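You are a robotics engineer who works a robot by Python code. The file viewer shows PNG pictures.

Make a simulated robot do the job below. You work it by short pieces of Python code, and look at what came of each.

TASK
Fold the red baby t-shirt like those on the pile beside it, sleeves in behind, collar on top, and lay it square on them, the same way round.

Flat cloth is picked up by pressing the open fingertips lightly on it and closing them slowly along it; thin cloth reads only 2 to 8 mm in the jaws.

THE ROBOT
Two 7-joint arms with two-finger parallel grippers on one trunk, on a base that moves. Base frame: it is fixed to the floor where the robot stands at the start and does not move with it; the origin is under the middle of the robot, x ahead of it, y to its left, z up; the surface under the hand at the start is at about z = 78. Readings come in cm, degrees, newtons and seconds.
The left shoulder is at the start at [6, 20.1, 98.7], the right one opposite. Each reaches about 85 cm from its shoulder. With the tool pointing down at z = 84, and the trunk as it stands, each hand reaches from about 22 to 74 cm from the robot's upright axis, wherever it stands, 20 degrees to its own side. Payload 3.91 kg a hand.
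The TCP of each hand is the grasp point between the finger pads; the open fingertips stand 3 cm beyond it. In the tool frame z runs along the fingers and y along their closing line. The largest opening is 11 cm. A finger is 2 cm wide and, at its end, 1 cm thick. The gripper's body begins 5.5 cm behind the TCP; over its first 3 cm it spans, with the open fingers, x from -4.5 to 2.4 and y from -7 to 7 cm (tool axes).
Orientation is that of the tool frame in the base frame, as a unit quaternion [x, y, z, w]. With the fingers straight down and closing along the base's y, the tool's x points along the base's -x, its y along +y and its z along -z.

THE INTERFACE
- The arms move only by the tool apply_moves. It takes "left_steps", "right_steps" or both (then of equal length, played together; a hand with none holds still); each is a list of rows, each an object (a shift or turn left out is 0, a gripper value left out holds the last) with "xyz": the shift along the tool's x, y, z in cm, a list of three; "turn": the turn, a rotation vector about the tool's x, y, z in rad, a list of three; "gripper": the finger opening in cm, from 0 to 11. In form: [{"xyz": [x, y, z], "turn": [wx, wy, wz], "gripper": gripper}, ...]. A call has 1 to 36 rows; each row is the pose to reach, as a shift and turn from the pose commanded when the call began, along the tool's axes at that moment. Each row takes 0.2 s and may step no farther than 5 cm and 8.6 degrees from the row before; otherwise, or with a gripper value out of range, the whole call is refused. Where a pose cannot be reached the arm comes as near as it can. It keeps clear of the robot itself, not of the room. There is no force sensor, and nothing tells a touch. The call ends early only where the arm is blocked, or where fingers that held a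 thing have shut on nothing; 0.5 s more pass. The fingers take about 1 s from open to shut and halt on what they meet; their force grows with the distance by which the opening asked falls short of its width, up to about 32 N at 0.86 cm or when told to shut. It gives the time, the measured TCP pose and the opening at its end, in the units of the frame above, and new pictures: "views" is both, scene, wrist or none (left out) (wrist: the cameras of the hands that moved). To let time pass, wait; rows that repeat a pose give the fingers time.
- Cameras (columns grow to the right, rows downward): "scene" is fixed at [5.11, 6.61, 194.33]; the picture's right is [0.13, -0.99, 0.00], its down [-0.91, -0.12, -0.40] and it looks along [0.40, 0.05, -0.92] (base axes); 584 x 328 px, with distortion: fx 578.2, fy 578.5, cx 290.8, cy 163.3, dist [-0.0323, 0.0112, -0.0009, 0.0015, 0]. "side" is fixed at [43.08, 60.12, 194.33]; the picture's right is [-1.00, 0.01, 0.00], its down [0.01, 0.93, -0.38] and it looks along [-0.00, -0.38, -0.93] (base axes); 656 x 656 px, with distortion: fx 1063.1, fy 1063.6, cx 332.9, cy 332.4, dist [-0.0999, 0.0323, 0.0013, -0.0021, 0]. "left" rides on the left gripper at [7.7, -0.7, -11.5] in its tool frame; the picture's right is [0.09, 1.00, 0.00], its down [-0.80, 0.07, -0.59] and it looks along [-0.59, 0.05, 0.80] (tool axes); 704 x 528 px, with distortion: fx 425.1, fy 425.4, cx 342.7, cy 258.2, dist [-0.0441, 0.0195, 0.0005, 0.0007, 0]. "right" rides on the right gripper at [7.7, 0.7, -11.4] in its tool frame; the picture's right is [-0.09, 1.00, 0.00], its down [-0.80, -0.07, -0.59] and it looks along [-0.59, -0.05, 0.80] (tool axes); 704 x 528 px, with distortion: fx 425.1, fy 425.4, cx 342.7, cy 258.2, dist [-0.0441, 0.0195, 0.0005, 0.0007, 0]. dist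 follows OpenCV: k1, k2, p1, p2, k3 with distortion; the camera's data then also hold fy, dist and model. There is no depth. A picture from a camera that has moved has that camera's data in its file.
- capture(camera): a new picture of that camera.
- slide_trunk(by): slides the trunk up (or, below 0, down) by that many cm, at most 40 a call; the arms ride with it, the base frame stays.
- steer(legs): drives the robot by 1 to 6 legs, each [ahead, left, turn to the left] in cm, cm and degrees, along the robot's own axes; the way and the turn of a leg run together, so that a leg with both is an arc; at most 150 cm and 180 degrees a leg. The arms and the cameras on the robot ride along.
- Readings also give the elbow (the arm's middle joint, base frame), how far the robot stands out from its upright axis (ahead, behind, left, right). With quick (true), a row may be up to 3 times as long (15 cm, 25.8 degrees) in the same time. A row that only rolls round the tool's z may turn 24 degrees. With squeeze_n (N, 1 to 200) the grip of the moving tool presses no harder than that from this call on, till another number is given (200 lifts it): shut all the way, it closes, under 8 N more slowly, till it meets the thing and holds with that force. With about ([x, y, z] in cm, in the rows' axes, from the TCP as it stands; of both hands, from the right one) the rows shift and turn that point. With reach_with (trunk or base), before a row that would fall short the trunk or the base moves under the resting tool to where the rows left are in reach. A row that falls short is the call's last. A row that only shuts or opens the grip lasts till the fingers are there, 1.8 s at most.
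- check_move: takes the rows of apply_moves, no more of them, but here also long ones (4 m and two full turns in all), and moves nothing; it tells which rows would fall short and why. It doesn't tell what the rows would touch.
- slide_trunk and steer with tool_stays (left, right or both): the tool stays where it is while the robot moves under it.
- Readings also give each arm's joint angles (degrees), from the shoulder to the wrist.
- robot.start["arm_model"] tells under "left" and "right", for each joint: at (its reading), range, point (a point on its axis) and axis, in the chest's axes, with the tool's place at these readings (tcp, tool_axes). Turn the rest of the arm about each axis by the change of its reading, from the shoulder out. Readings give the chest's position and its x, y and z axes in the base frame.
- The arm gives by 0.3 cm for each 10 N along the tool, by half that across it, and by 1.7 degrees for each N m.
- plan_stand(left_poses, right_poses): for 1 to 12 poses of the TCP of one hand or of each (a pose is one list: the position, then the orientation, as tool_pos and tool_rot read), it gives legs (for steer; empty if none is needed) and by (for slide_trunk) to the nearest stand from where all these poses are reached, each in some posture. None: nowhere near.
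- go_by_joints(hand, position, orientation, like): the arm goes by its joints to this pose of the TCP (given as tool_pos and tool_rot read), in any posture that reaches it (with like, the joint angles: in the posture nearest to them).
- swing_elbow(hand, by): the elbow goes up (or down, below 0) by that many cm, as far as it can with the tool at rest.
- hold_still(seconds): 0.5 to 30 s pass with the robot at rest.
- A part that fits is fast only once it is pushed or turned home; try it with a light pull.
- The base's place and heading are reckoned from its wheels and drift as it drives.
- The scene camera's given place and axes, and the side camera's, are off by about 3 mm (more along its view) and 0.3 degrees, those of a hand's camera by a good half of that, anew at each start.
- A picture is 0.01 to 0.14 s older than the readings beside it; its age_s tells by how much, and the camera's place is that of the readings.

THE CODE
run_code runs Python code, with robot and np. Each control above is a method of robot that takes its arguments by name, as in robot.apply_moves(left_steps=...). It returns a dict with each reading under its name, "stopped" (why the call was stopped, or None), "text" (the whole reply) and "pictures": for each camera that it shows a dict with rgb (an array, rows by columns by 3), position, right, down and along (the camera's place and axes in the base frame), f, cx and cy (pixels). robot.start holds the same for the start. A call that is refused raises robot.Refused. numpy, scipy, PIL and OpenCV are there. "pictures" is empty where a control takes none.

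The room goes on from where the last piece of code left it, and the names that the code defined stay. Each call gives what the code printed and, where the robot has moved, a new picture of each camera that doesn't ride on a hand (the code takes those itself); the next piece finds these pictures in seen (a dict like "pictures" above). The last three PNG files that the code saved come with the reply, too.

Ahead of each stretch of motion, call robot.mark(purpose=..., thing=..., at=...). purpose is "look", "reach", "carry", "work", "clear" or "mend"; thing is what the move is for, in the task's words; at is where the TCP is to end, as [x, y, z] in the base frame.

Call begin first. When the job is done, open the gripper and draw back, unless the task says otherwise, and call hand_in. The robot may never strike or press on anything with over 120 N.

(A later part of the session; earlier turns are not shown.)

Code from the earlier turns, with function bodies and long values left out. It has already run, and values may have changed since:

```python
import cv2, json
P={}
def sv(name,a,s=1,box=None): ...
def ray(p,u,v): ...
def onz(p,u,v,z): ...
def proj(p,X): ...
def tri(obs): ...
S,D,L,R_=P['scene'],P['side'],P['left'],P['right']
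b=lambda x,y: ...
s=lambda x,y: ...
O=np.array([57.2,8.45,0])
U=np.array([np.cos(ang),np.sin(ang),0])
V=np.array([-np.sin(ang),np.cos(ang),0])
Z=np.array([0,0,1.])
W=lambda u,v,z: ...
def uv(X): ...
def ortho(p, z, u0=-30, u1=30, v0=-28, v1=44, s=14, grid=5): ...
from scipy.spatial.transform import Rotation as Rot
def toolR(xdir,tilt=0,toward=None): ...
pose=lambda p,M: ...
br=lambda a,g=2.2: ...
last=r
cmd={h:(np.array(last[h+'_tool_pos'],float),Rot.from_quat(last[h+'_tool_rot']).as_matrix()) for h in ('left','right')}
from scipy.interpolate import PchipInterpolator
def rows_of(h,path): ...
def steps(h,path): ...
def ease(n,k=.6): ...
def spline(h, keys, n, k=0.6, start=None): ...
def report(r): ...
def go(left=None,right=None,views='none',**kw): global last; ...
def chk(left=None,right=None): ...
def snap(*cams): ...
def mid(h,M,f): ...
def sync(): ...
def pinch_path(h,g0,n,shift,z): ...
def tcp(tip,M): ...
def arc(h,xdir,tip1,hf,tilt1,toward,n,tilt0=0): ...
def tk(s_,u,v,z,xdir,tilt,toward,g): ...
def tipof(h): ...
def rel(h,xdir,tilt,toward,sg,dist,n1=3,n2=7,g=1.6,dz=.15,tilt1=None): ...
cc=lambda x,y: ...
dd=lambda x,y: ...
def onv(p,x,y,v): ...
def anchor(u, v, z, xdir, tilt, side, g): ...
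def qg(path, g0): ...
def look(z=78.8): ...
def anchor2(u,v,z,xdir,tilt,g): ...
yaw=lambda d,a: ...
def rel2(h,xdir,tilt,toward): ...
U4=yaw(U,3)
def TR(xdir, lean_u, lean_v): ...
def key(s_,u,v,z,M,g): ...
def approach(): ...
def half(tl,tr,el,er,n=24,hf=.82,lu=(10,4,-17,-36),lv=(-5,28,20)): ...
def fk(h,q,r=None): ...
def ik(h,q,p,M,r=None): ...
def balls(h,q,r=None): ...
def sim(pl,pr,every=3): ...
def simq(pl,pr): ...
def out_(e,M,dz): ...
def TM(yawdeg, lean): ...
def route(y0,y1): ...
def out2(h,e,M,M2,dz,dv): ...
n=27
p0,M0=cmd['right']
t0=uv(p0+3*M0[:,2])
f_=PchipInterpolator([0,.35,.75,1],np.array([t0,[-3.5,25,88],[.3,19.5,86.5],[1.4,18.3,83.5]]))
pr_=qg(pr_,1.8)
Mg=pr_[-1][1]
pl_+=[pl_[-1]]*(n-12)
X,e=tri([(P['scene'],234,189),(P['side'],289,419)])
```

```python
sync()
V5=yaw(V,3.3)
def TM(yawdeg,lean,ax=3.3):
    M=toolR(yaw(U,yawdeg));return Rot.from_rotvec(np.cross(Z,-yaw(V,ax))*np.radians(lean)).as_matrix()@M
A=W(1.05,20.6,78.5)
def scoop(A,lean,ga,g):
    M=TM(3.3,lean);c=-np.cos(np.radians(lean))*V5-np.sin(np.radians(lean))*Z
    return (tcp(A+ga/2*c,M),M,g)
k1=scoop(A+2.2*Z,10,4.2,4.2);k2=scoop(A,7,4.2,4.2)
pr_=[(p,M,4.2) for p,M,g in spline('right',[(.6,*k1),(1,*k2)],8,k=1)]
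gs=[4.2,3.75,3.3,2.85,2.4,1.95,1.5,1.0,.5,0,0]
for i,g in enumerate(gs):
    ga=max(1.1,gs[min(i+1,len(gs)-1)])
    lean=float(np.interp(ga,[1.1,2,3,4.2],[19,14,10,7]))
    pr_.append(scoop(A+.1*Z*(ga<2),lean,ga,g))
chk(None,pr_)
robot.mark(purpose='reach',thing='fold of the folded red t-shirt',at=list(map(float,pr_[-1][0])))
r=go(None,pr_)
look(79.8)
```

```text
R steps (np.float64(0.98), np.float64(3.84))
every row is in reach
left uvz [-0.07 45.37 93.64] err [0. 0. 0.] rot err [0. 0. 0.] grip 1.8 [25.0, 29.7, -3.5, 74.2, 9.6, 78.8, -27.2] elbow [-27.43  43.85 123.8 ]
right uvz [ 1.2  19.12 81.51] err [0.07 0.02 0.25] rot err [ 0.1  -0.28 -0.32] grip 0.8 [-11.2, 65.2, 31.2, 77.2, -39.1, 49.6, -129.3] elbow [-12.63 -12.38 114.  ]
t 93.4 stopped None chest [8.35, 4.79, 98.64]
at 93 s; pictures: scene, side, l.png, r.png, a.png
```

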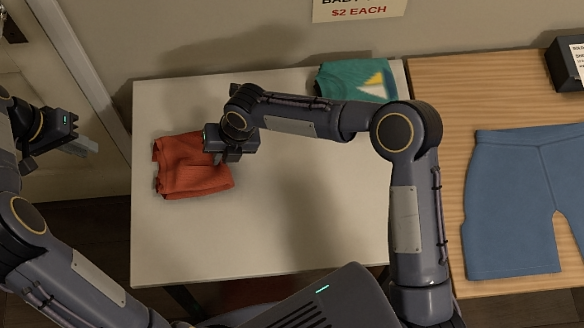

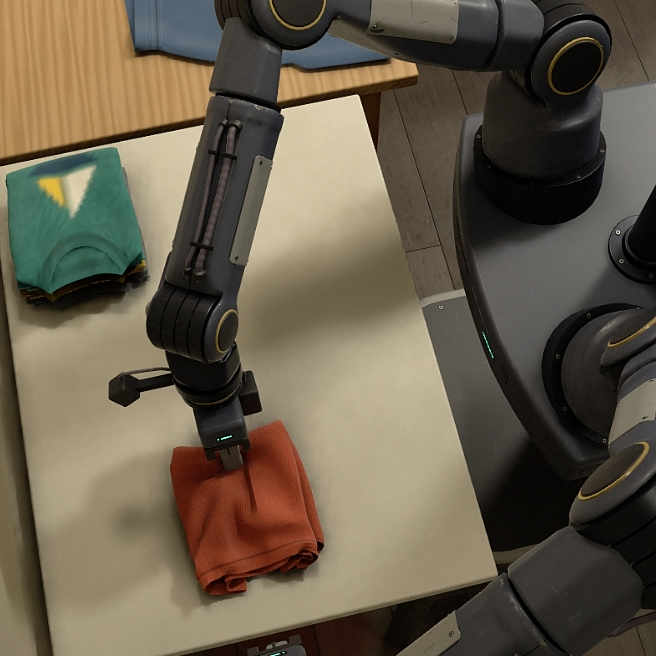

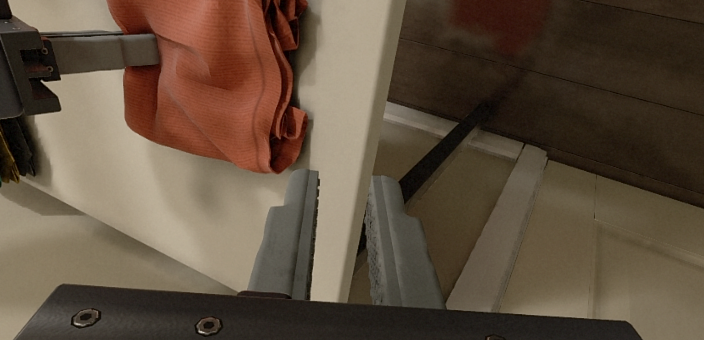

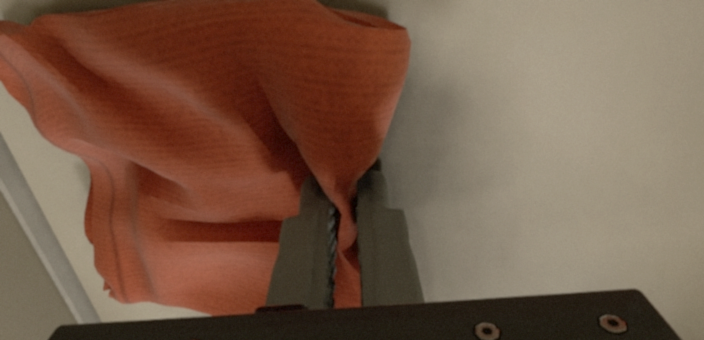

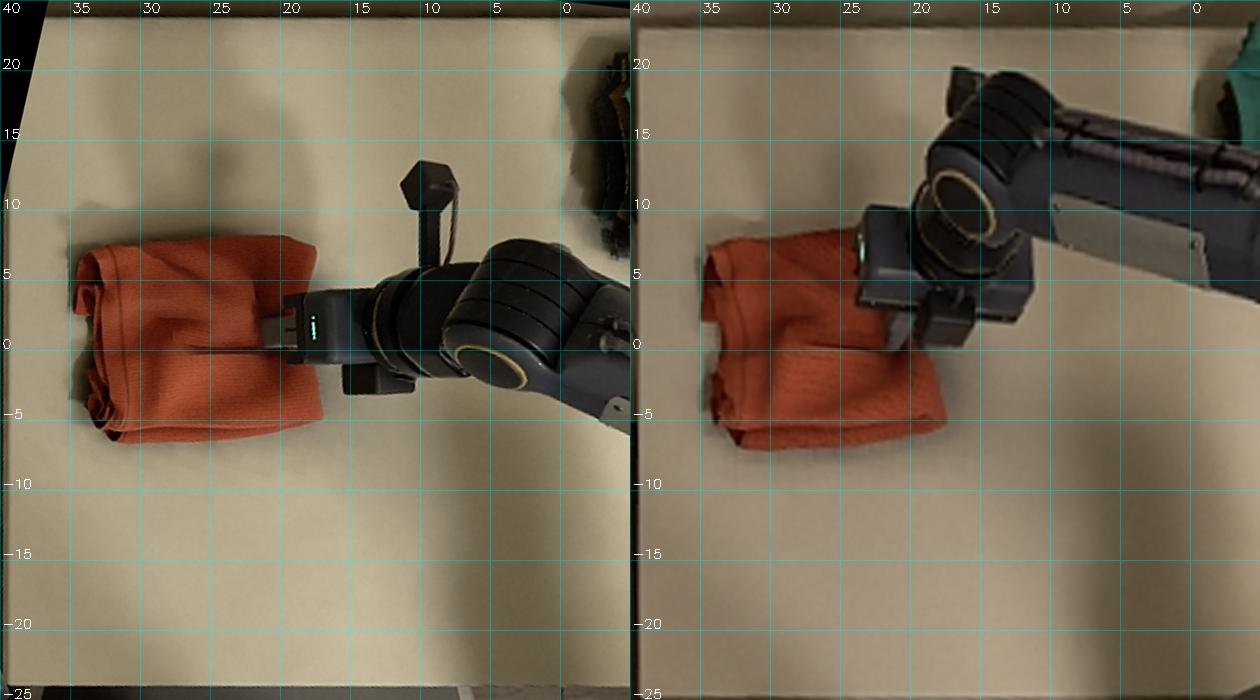

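```python
pr_=spline('right',[key(.25,1.05,20.5,83,TM(3.3,20),0),key(.55,1.1,21.6,89,TM(3.3,14),0),key(1,1.6,21,97,TM(3.3,2),0)],15,k=.6)
chk(None,pr_)
robot.mark(purpose='carry',thing='folded red t-shirt',at=list(map(float,tcp(W(13.9,-17,86),TM(182,50)))))
r=go(None,pr_)
look(79.8)
sv('a.png',np.hstack([cv2.resize(br(P['side']['rgb'],1.2)[330:560,130:330],None,fx=3,fy=3,interpolation=cv2.INTER_CUBIC),cv2.resize(br(P['scene']['rgb'],1.2)[85:200,150:280],None,fx=6,fy=6,interpolation=cv2.INTER_CUBIC)]))
```

```text
R steps (np.float64(1.91), np.float64(2.31))
every row is in reach
left uvz [-0.06 45.37 93.64] err [ 0.01 -0.    0.  ] rot err [0. 0. 0.] grip 1.8 [24.9, 29.6, -3.5, 74.2, 9.6, 78.7, -27.2] elbow [-27.43  43.85 123.9 ]
right uvz [  1.57  20.96 100.01] err [-0.04  0.06  0.01] rot err [0.17 0.2  0.21] grip 0.72 [-29.8, 60.6, 30.1, 48.3, -37.3, 90.8, -129.9] elbow [-17.14  -5.11 119.3 ]
t 96.9 stopped None chest [8.36, 4.83, 98.64]
at 98 s; pictures: scene, side, l.png, r.png, a.png
```

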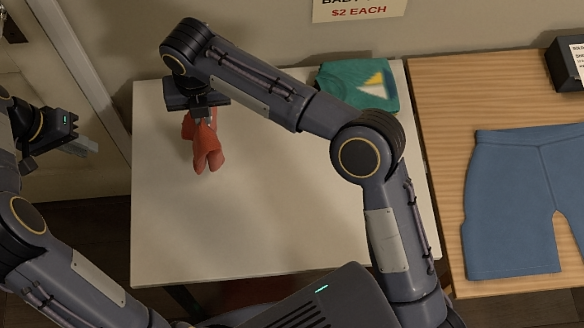

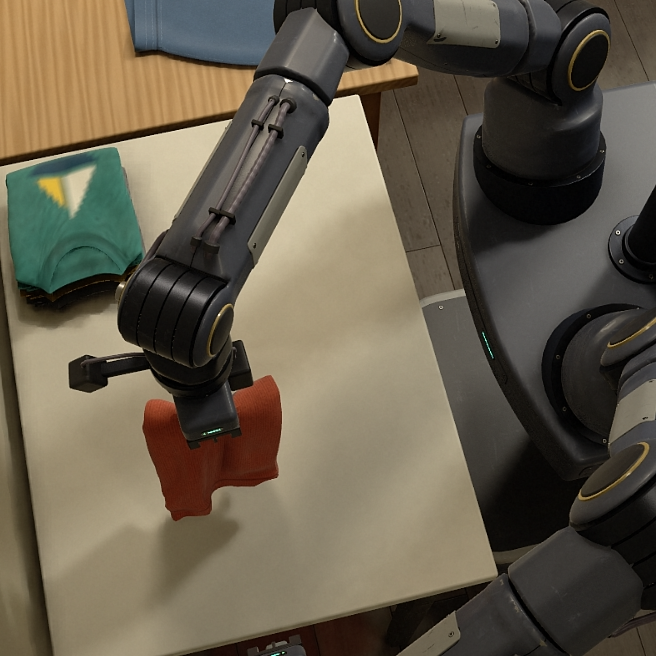

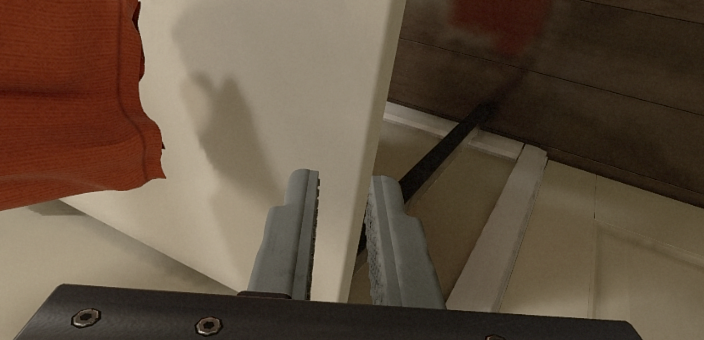

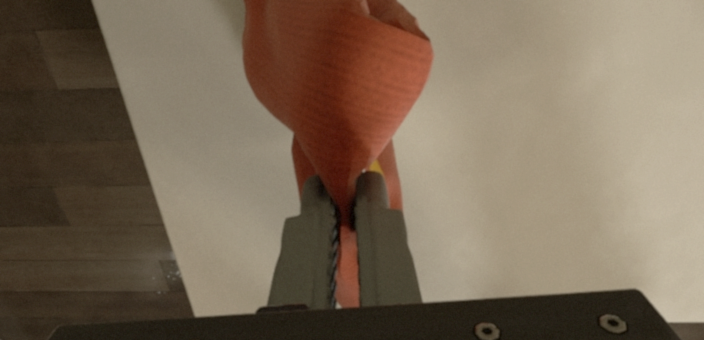

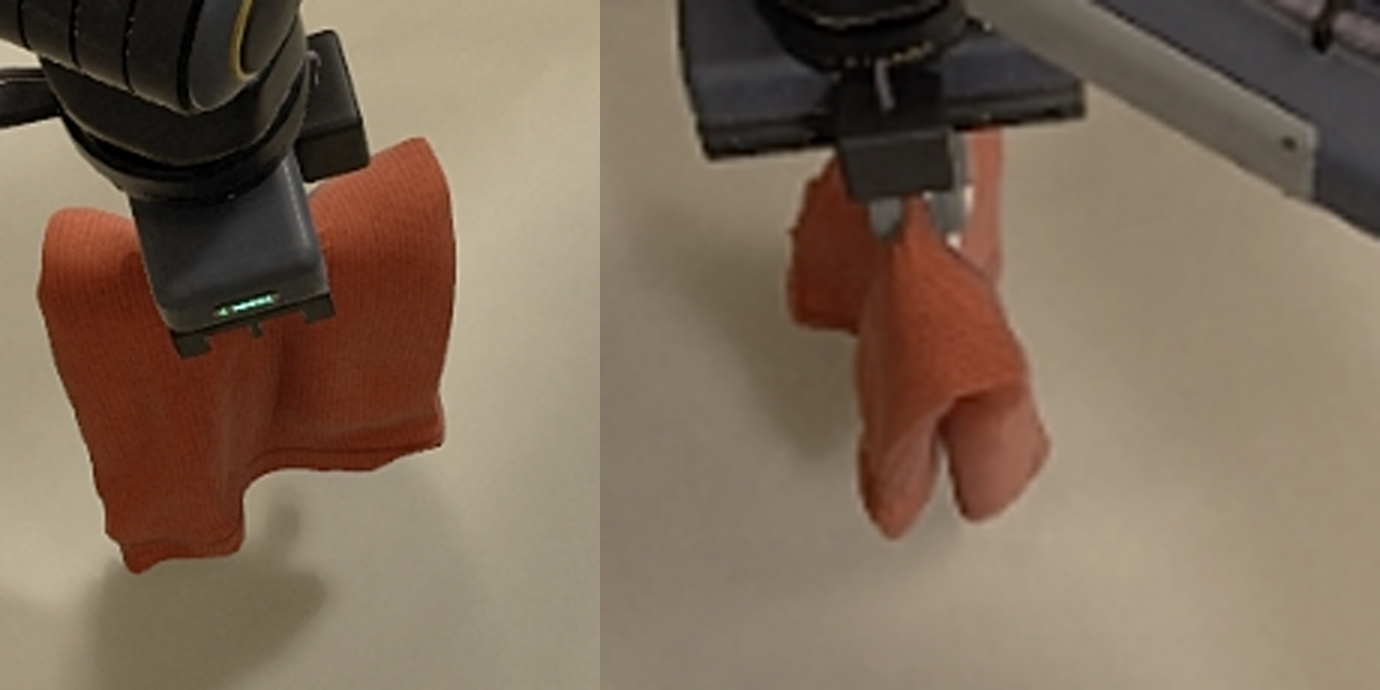

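```python
for n_,o in dict(far=[(P['side'],176,520),(P['left'],165,178)],far2=[(P['side'],210,513),(P['left'],158,125)],near=[(P['side'],277.5,478),(P['scene'],198,174)],topnear=[(P['side'],271,377),(P['scene'],220,150)]).items():
    X,e=tri(o);print(n_,uv(X),e)
print('right cam corner',uv(tri([(P['right'],430,40),(P['side'],150,400)])[0]))
print(tipof('right'))
sv('l.png',br(P['left']['rgb'],1.4),3,(0,0,260,260))
sv('b.png',np.hstack([ortho(P['side'],83.4,3,25,-24,1,28,2),ortho(P['scene'],83.4,3,25,-24,1,28,2)]))
```

```text
far [ 8.06 26.68 84.43] [0.01, 0.01]
far2 [ 4.27 26.62 84.33] [0.22, 0.22]
near [-3.3  24.47 83.23] [0.09, 0.09]
topnear [-4.79 18.29 97.23] [0.22, 0.22]
right cam corner [ 7.1  18.26 98.56]
[ 1.6 21.  97. ]
at 98 s; pictures: l.png, b.png
```

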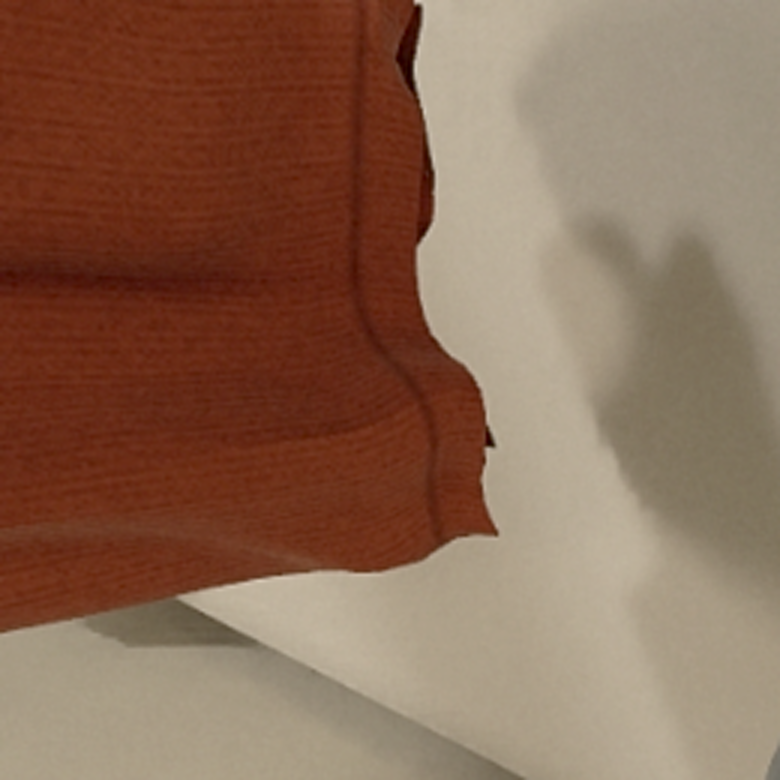

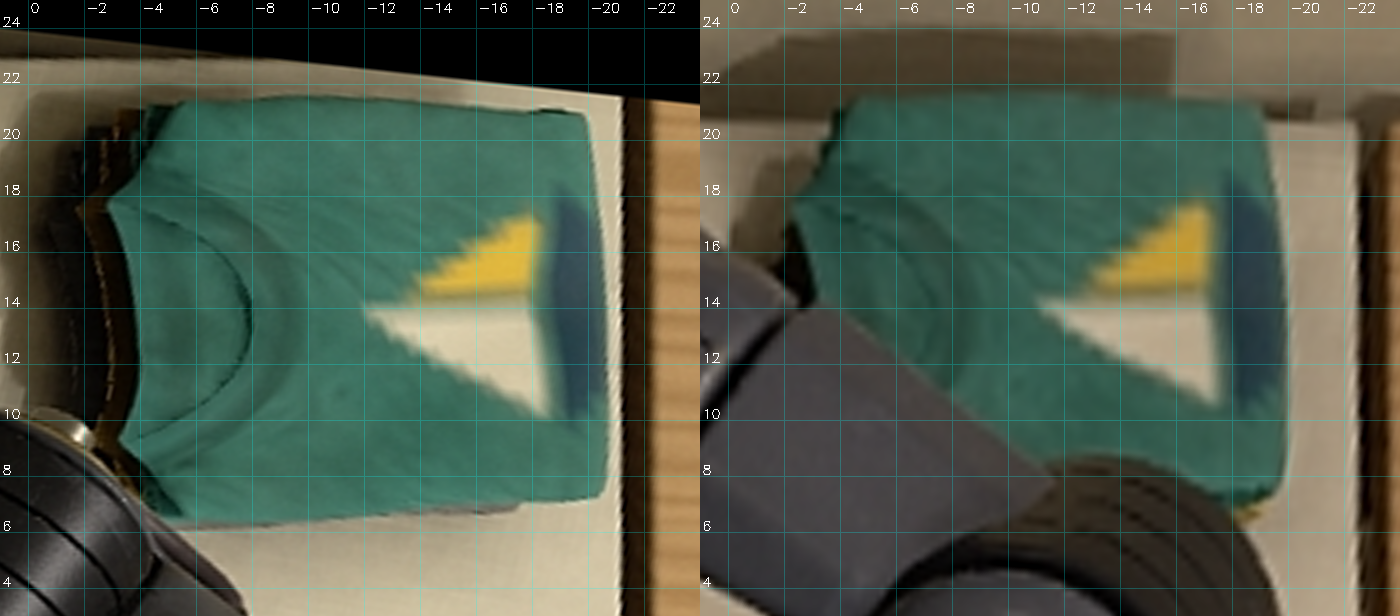

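```python
sync()
n=33;pr_=[]
f_=PchipInterpolator([0,.35,.7,1],np.array([tipof('right'),[6,14,100],[11.8,4,101.5],[13.6,-3.5,100]]))
for s_ in ease(n,.35):
    yw=363.3-180.3*np.interp(s_,[0,.6,.85,1],[0,.76,.97,1])
    lean=np.interp(s_,[0,.45,.7,1],[2,8,28,60])
    M=TM(yw,lean,2.5);pr_.append((tcp(W(*f_(s_)),M),M,0.))
print(steps('right',pr_))
tail=spline('right',[key(.4,13.7,-10,94,TM(183,64,2.5),0),key(.75,13.9,-16.8,86,TM(183,66,2.5),0),key(.9,14,-21.5,87,TM(183,58,2.5),2),key(1,14,-23,92,TM(183,40,2.5),2)],12,start=pr_[-1],k=0)
sim(None,pr_+tail,3)
```

```text
(np.float64(1.44), np.float64(8.8))
0 gap 17.7 body/body wall 13.5 err 0.01 [ 25.  30.  -4.  74.  10.  79. -27.] [ -30.   61.   29.   48.  -37.   91. -126.]
3 gap 19.6 body/body wall 13.1 err 0.01 [ 25.  30.  -4.  74.  10.  79. -27.] [ -29.   59.   27.   48.  -34.   91. -112.]
6 gap 22.3 body/body wall 13.3 err 0.01 [ 25.  30.  -4.  74.  10.  79. -27.] [-28.  57.  24.  47. -31.  90. -96.]
9 gap 24.8 body/box wall 14.3 err 0.01 [ 25.  30.  -4.  74.  10.  79. -27.] [-27.  56.  21.  47. -28.  90. -78.]
12 gap 27.6 body/box wall 13.6 err 0.01 [ 25.  30.  -4.  74.  10.  79. -27.] [-25.  54.  18.  46. -25.  90. -59.]
15 gap 29.2 up/up wall 11.7 err 0.00 [ 25.  30.  -4.  74.  10.  79. -27.] [-22.  53.  15.  45. -20.  89. -40.]
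18 gap 29.3 up/up wall 9.7 err 0.00 [ 25.  30.  -4.  74.  10.  79. -27.] [-16.  50.  14.  45. -11.  87. -23.]
21 gap 29.3 up/up wall 8.3 err 0.00 [ 25.  30.  -4.  74.  10.  79. -27.] [ -9.  49.  14.  45.  -3.  85. -13.]
24 gap 29.3 up/up wall 7.5 err 0.00 [ 25.  30.  -4.  74.  10.  79. -27.] [-1. 49. 16. 47.  6. 83. -6.]
27 gap 29.3 up/up wall 7.0 err 0.00 [ 25.  30.  -4.  74.  10.  79. -27.] [ 6. 50. 18. 47. 14. 83. -2.]
30 gap 29.3 up/up wall 6.6 err 0.00 [ 25.  30.  -4.  74.  10.  79. -27.] [11. 52. 21. 47. 19. 84. -4.]
33 gap 29.3 up/up wall 6.4 err 0.00 [ 25.  30.  -4.  74.  10.  79. -27.] [16. 54. 23. 47. 23. 86. -7.]
36 gap 29.3 up/up wall 6.1 err 0.00 [ 25.  30.  -4.  74.  10.  79. -27.] [ 21.  58.  23.  45.  23.  88. -13.]
39 gap 29.3 up/up wall 5.8 err 0.00 [ 25.  30.  -4.  74.  10.  79. -27.] [ 26.  65.  22.  39.  23.  92. -19.]
42 gap 29.3 up/up wall 5.7 err 0.01 [ 25.  30.  -4.  74.  10.  79. -27.] [ 28.  72.  20.  24.  20. 102. -20.]
44 gap 29.3 up/up wall 6.0 err 0.00 [ 25.  30.  -4.  74.  10.  79. -27.] [ 21.  61.  11.  25.   9. 102. -16.]
at 98 s; pictures: none, as the robot has not moved
```

```python
n=35;pr_=[]
for s_ in ease(n,.35):
    yw=363.3-180.3*np.interp(s_,[0,.6,.85,1],[0,.76,.97,1])
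    lean=np.interp(s_,[0,.45,.7,1],[2,8,28,60])
    M=TM(yw,lean,2.5);pr_.append((tcp(W(*f_(s_)),M),M,0.))
chk(None,pr_)
robot.mark(purpose='carry',thing='folded red t-shirt',at=list(map(float,tcp(W(13.9,-16.8,86),TM(183,65,2.5)))))
r=go(None,pr_)
def look2():
    snap('left','right','side','scene')
    sv('r.png',br(P['right']['rgb'],1.2)[:360])
    sv('a.png',cv2.resize(br(P['side']['rgb'],1.2)[60:360,0:220],None,fx=3.5,fy=3.5,interpolation=cv2.INTER_CUBIC))
    sv('b.png',cv2.resize(br(P['scene']['rgb'],1.2)[0:150,270:450],None,fx=6,fy=6,interpolation=cv2.INTER_CUBIC))
look2()
```

```text
R steps (np.float64(1.35), np.float64(8.29))
right hand would fall short: row 35 (row 35: joint 6 at its end (1 is at the shoulder); short by 0.6 cm and 323.0 degrees; another posture of the arm reaches the last pose; with reach_with the robot looks for a place from which the rows are in reach)
left uvz [-0.07 45.31 93.66] err [-0.01 -0.06  0.02] rot err [0. 0. 0.] grip 1.8 [25.0, 29.6, -3.5, 74.2, 9.6, 78.8, -27.3] elbow [-27.53  43.88 123.9 ]
right uvz [ 13.64  -6.21 101.7 ] err [-0.07 -0.11  0.2 ] rot err [-0.22 -0.27 -0.04] grip 0.64 [13.8, 52.1, 20.7, 48.1, 23.5, 84.8, -5.9] elbow [-16.77 -26.2  116.  ]
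t 105.4 stopped None chest [8.4, 4.74, 98.64]
at 107 s; pictures: scene, side, r.png, a.png, b.png
```

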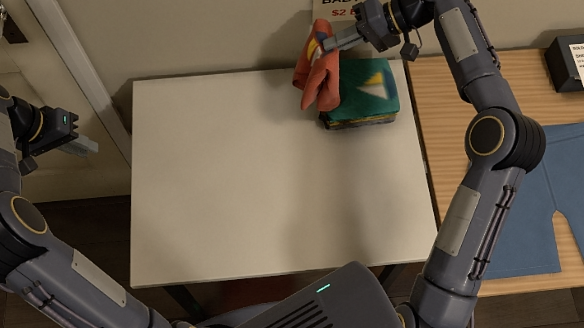

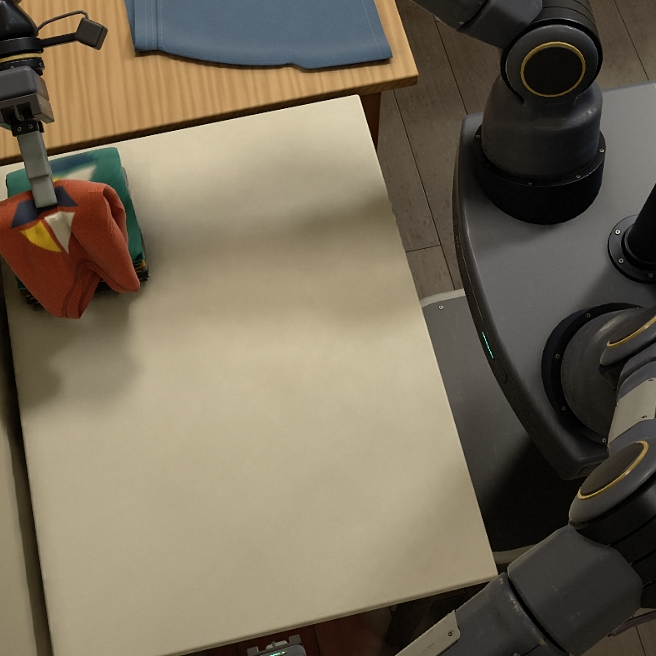

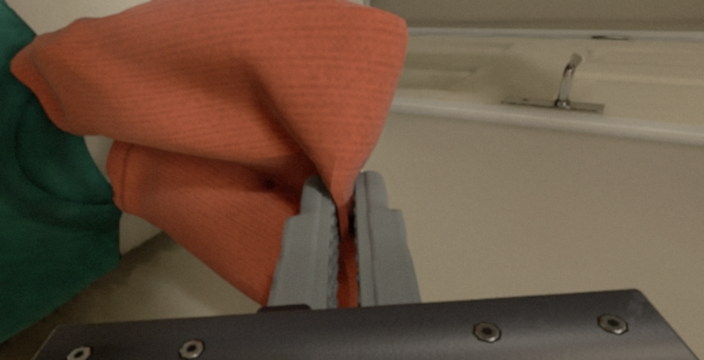

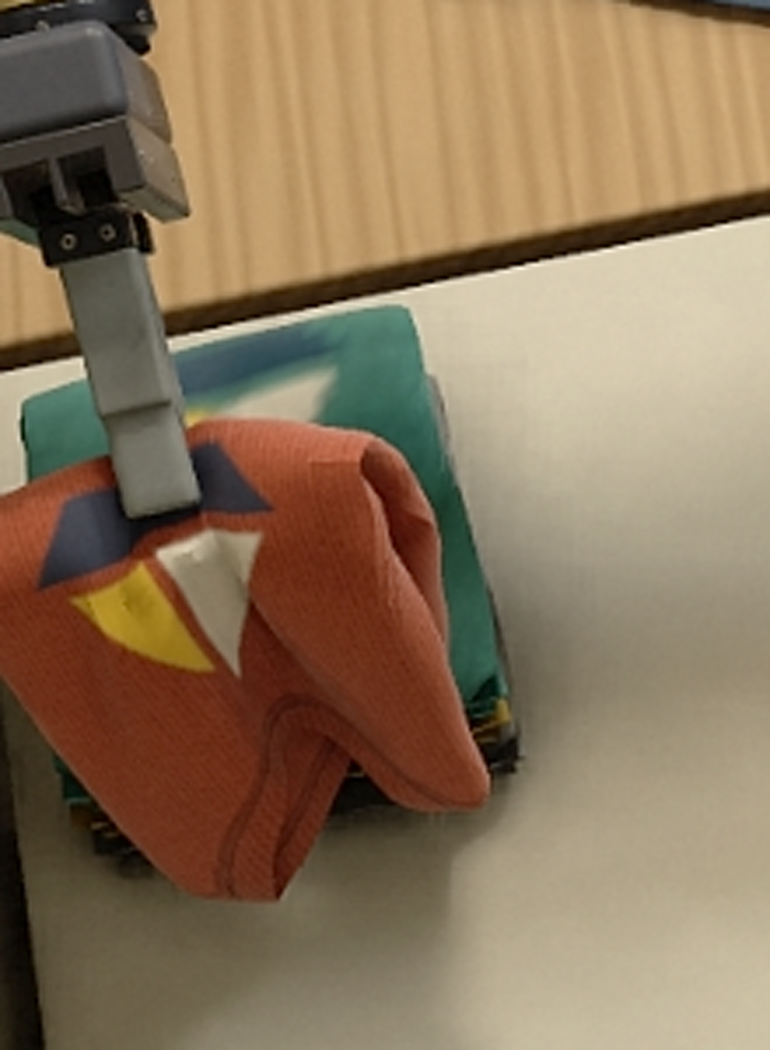

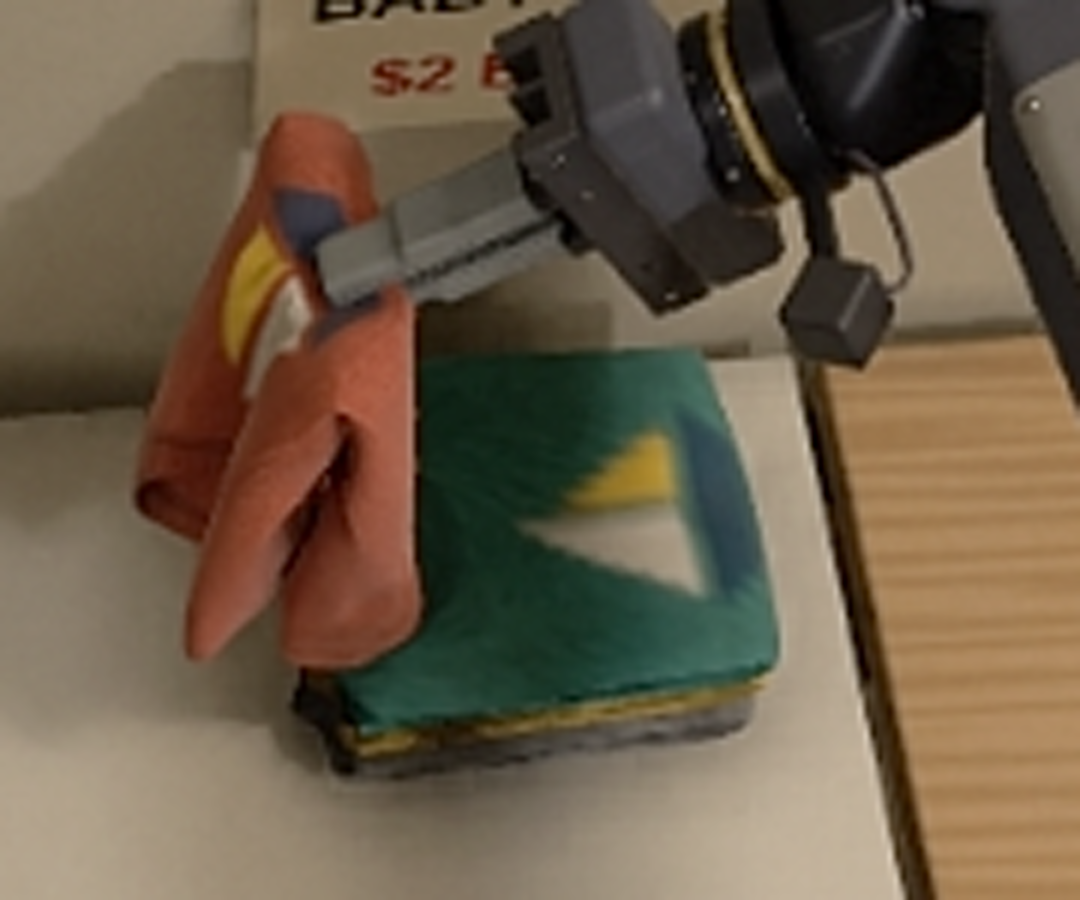

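```python
sc=lambda x,y:(P['scene'],270+(x+.5)/6-.5,(y+.5)/6-.5)
sd=lambda x,y:(P['side'],(x+.5)/3.5-.5,60+(y+.5)/3.5-.5)
for n_,o in dict(sh_near=[sc(197,660),sd(484,803)],col_far=[sc(145,495),sd(277,900)],hem_near=[sc(418,620),(P['right'],12,66)],hem_near2=[sc(320,668),(P['right'],75,18)],nose_near=[sc(342,416),sd(362,450)]).items():
    X,e=tri(o);print(n_,uv(X),e)
def onu(p,x,y,u):
    o,d=ray(p,x,y);return uv(o+d*(u-(o-O)@U)/(d@U))
for q,us in [((12,66),(7,9)),((62,127),(10,12)),((113,145),(15,17)),((120,208),(19,21))]: print(q,[onu(P['right'],*q,u) for u in us])
print(last['right_grip_width'])
```

```text
sh_near [ 7.13  1.57 88.23] [0.16, 0.16]
col_far [14.22  2.83 87.52] [0.04, 0.04]
hem_near [ 8.94 -6.67 85.83] [0.27, 0.27]
hem_near2 [ 7.51 -2.99 85.5 ] [0.27, 0.27]
nose_near [  7.34  -2.77 102.9 ] [0.28, 0.28]
(12, 66) [array([  7.  , -13.47, 101.49]), array([ 9.  , -5.85, 83.43])]
(62, 127) [array([10.  , -9.1 , 92.69]), array([12.  , -5.26, 84.45])]
(113, 145) [array([15.  , -0.71, 80.46]), array([17.  ,  2.85, 74.14])]
(120, 208) [array([19.  , -2.06, 80.89]), array([21.  ,  0.17, 76.62])]
0.64
at 107 s; pictures: none, as the robot has not moved
```

```python
sync()
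T=lambda l:TM(183,l,2.5)
pr_=spline('right',[key(.2,13.7,2.6,99.3,T(60),0),key(.31,13.7,3.2,96.8,T(61),0),key(.45,13.8,-1,95.6,T(62),0),key(.6,13.8,-6,94.6,T(63),0),key(.77,13.85,-10.5,92.4,T(64),0),key(1,13.9,-15,88.6,T(66),0)],28,k=.4)
chk(None,pr_)
robot.mark(purpose='carry',thing='folded red t-shirt',at=list(map(float,tcp(W(13.9,-16.8,86),T(66)))))
r=go(None,pr_)
look2()
```

```text
R steps (np.float64(1.7), np.float64(0.36))
every row is in reach
left uvz [-0.06 45.34 93.69] err [0.01 0.03 0.03] rot err [0. 0. 0.] grip 1.8 [25.0, 29.6, -3.6, 74.1, 9.6, 78.8, -27.3] elbow [-27.53  43.88 123.8 ]
right uvz [ 14.04 -17.74  89.76] err [ 0.02 -0.   -0.06] rot err [-0.15 -0.31 -0.13] grip 0.64 [27.1, 66.6, 20.8, 36.1, 23.8, 94.9, -19.8] elbow [-15.08 -30.99 106.4 ]
t 112.8 stopped None chest [8.41, 4.71, 98.64]
at 113 s; pictures: scene, side, r.png, a.png, b.png
```

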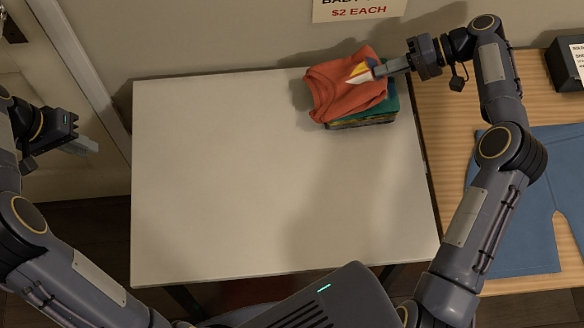

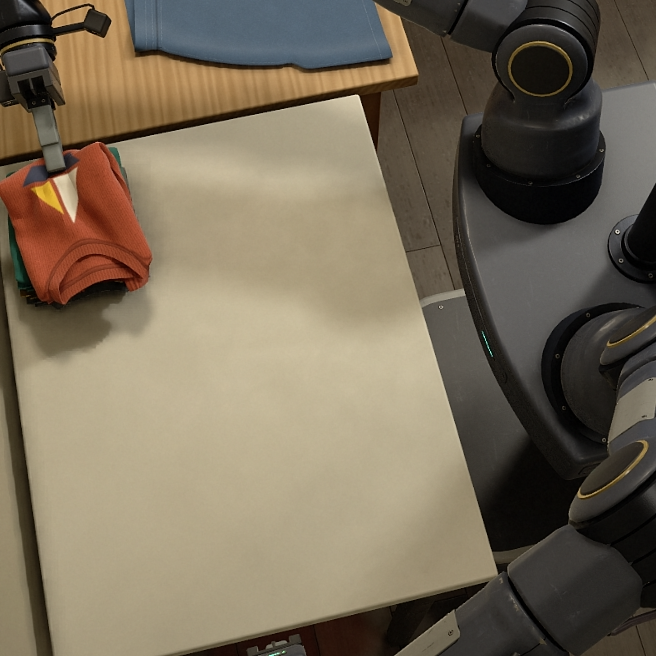

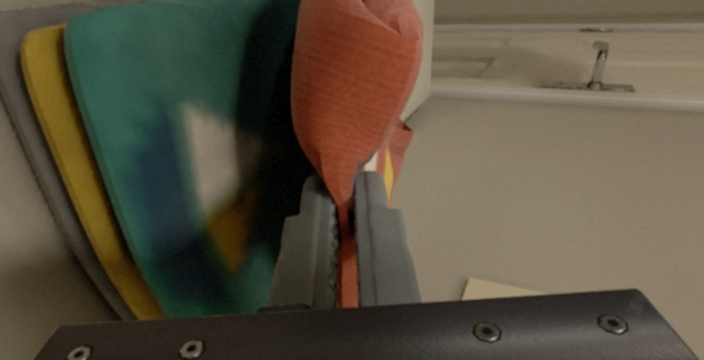

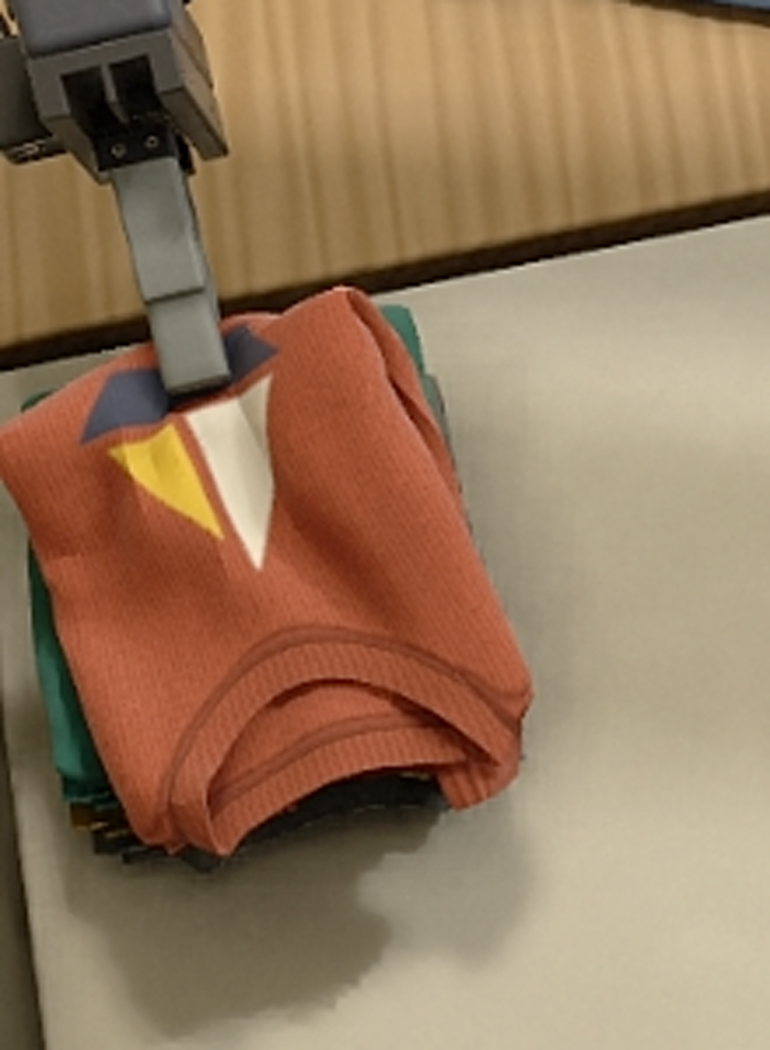

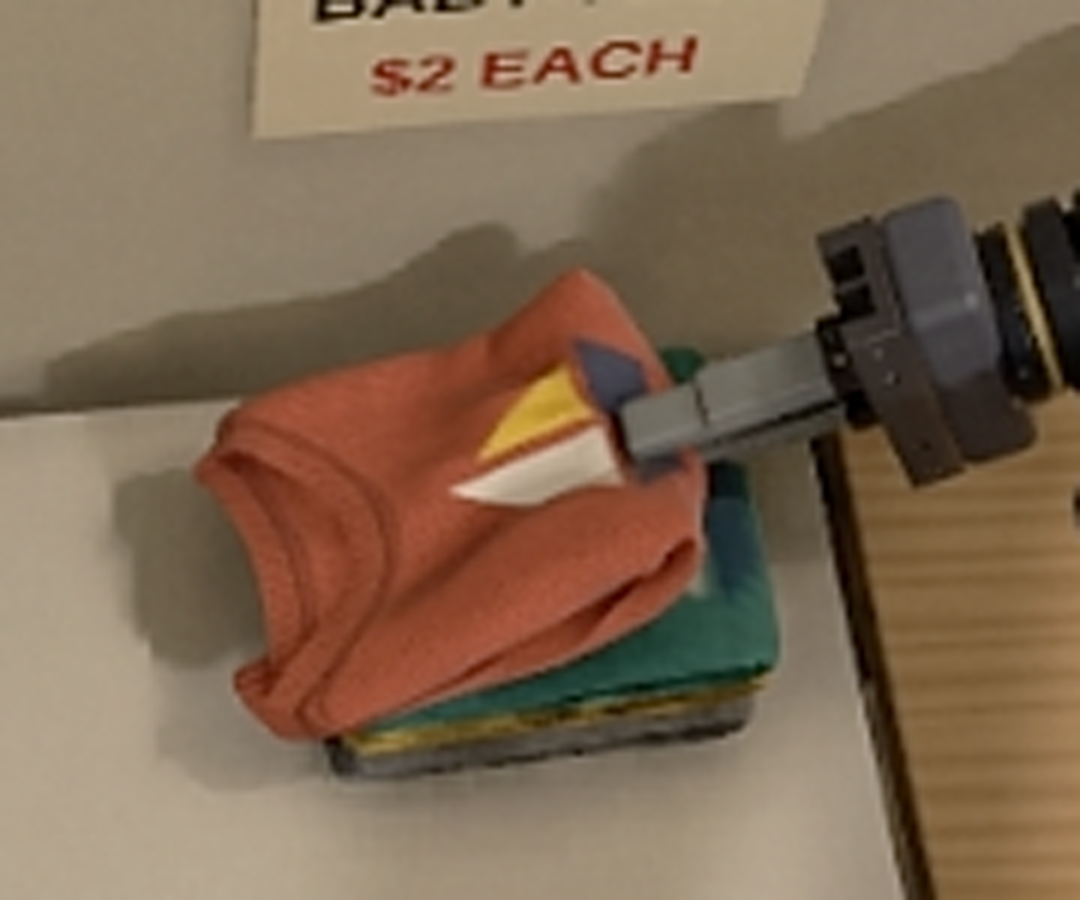

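```python
for n_,o in dict(col_far=[sc(196,470),sd(228,855)],col_near=[sc(235,682),sd(457,808)],sh_near=[sc(325,738),sd(532,698)],sh_far=[sc(228,415),sd(145,845)],neck=[sc(383,530),sd(325,648)],sail=[sc(451,490),sd(260,571)],nose_far=[sc(582,270),sd(0,437)],nose_near=[sc(695,538),sd(345,288)]).items():
    X,e=tri(o);print(n_,uv(X),e)
print('green: neck',uv(tri([(S,*[120+907/4,40+215/4]),s(345,455)])[0]))
sv('b.png',np.hstack([ortho(P['side'],86,1,26,-24,4,25,2),ortho(P['scene'],86,1,26,-24,4,25,2)]))
```

```text
col_far [15.53  0.77 86.98] [0.08, 0.08]
col_near [ 8.24 -0.09 84.62] [0.33, 0.33]
sh_near [ 5.14 -2.91 85.65] [0.32, 0.32]
sh_far [18.27 -0.68 86.09] [0.03, 0.03]
neck [11.44 -5.29 88.25] [0.15, 0.15]
sail [12.85 -8.05 88.67] [0.14, 0.14]
nose_far [ 20.06 -13.53  91.04] [0.13, 0.13]
nose_near [  8.21 -15.6   92.06] [0.24, 0.24]
green: neck [12.28 -8.82 84.35]
at 113 s; pictures: b.png
```

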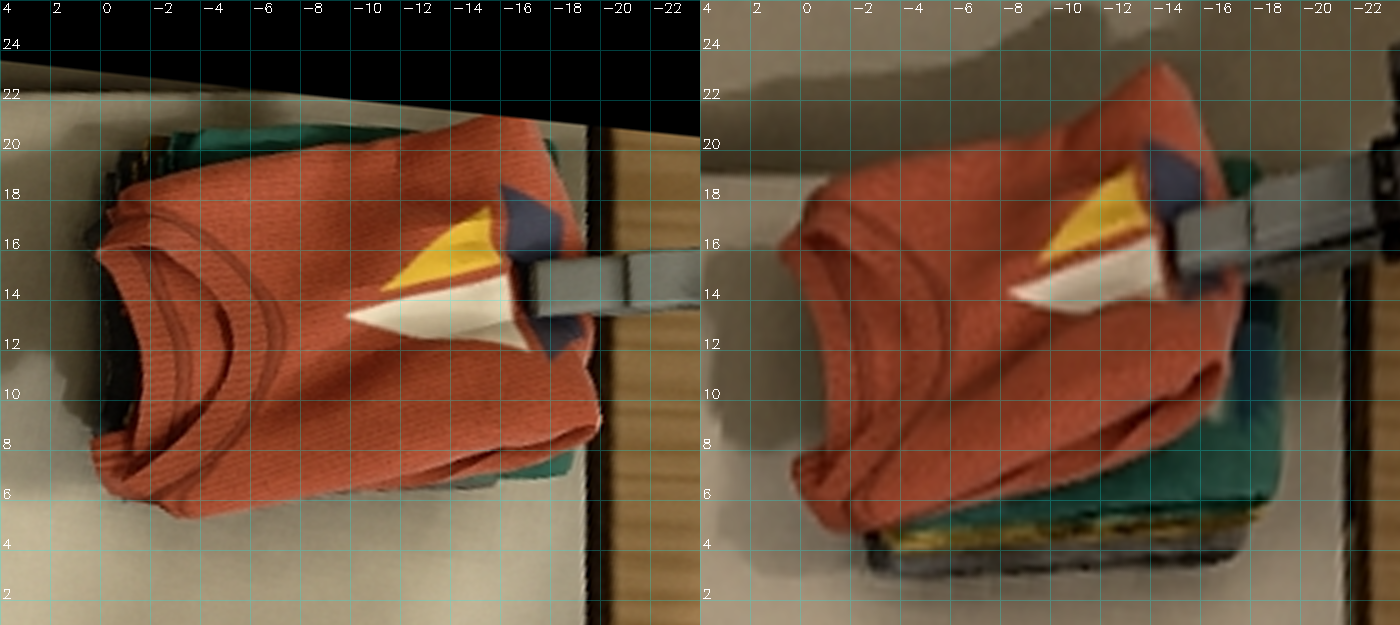

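```python
for o in ([(P['right'],183,103),s(385,182)],[(P['right'],236,272),s(150,240)],[(P['right'],68,22),s(468,112)]):
    X,e=tri(o);print(uv(X),e)
TY=lambda l,d:Rot.from_rotvec(Z*np.radians(d)).as_matrix()@T(l)
sync()
pr_=spline('right',[key(.3,14.6,-15.4,88.6,TY(66,-7),0),key(.7,15.1,-17.1,87.6,TY(67,-13),0),key(1,14.3,-17.7,86.3,TY(68,-10),0)],12,k=.6)
chk(None,pr_)
robot.mark(purpose='carry',thing='folded red t-shirt',at=list(map(float,pr_[-1][0])))
r=go(None,pr_)
look2()
sv('r.png',np.hstack([ortho(P['side'],86,1,26,-24,4,25,2),ortho(P['scene'],86,1,26,-24,4,25,2)]))
```

```text
[  9.9  -17.85  84.4 ] [0.01, 0.01]
[ 17.   -17.43  84.5 ] [0.08, 0.08]
[  7.23 -20.24  83.58] [0.05, 0.05]
R steps (np.float64(0.67), np.float64(2.19))
every row is in reach
left uvz [-0.07 45.33 93.69] err [-0.   -0.01  0.  ] rot err [0. 0. 0.] grip 1.8 [25.0, 29.6, -3.6, 74.1, 9.6, 78.8, -27.3] elbow [-27.53  43.88 123.8 ]
right uvz [ 13.85 -20.36  87.41] err [-0.08  0.09 -0.01] rot err [ 0.02  0.15 -0.21] grip 0.64 [33.4, 64.0, 21.6, 45.6, 27.8, 84.6, -21.8] elbow [-17.37 -33.86 106.8 ]
t 115.6 stopped None chest [8.4, 4.7, 98.64]
at 116 s; pictures: scene, side, a.png, b.png, r.png
```

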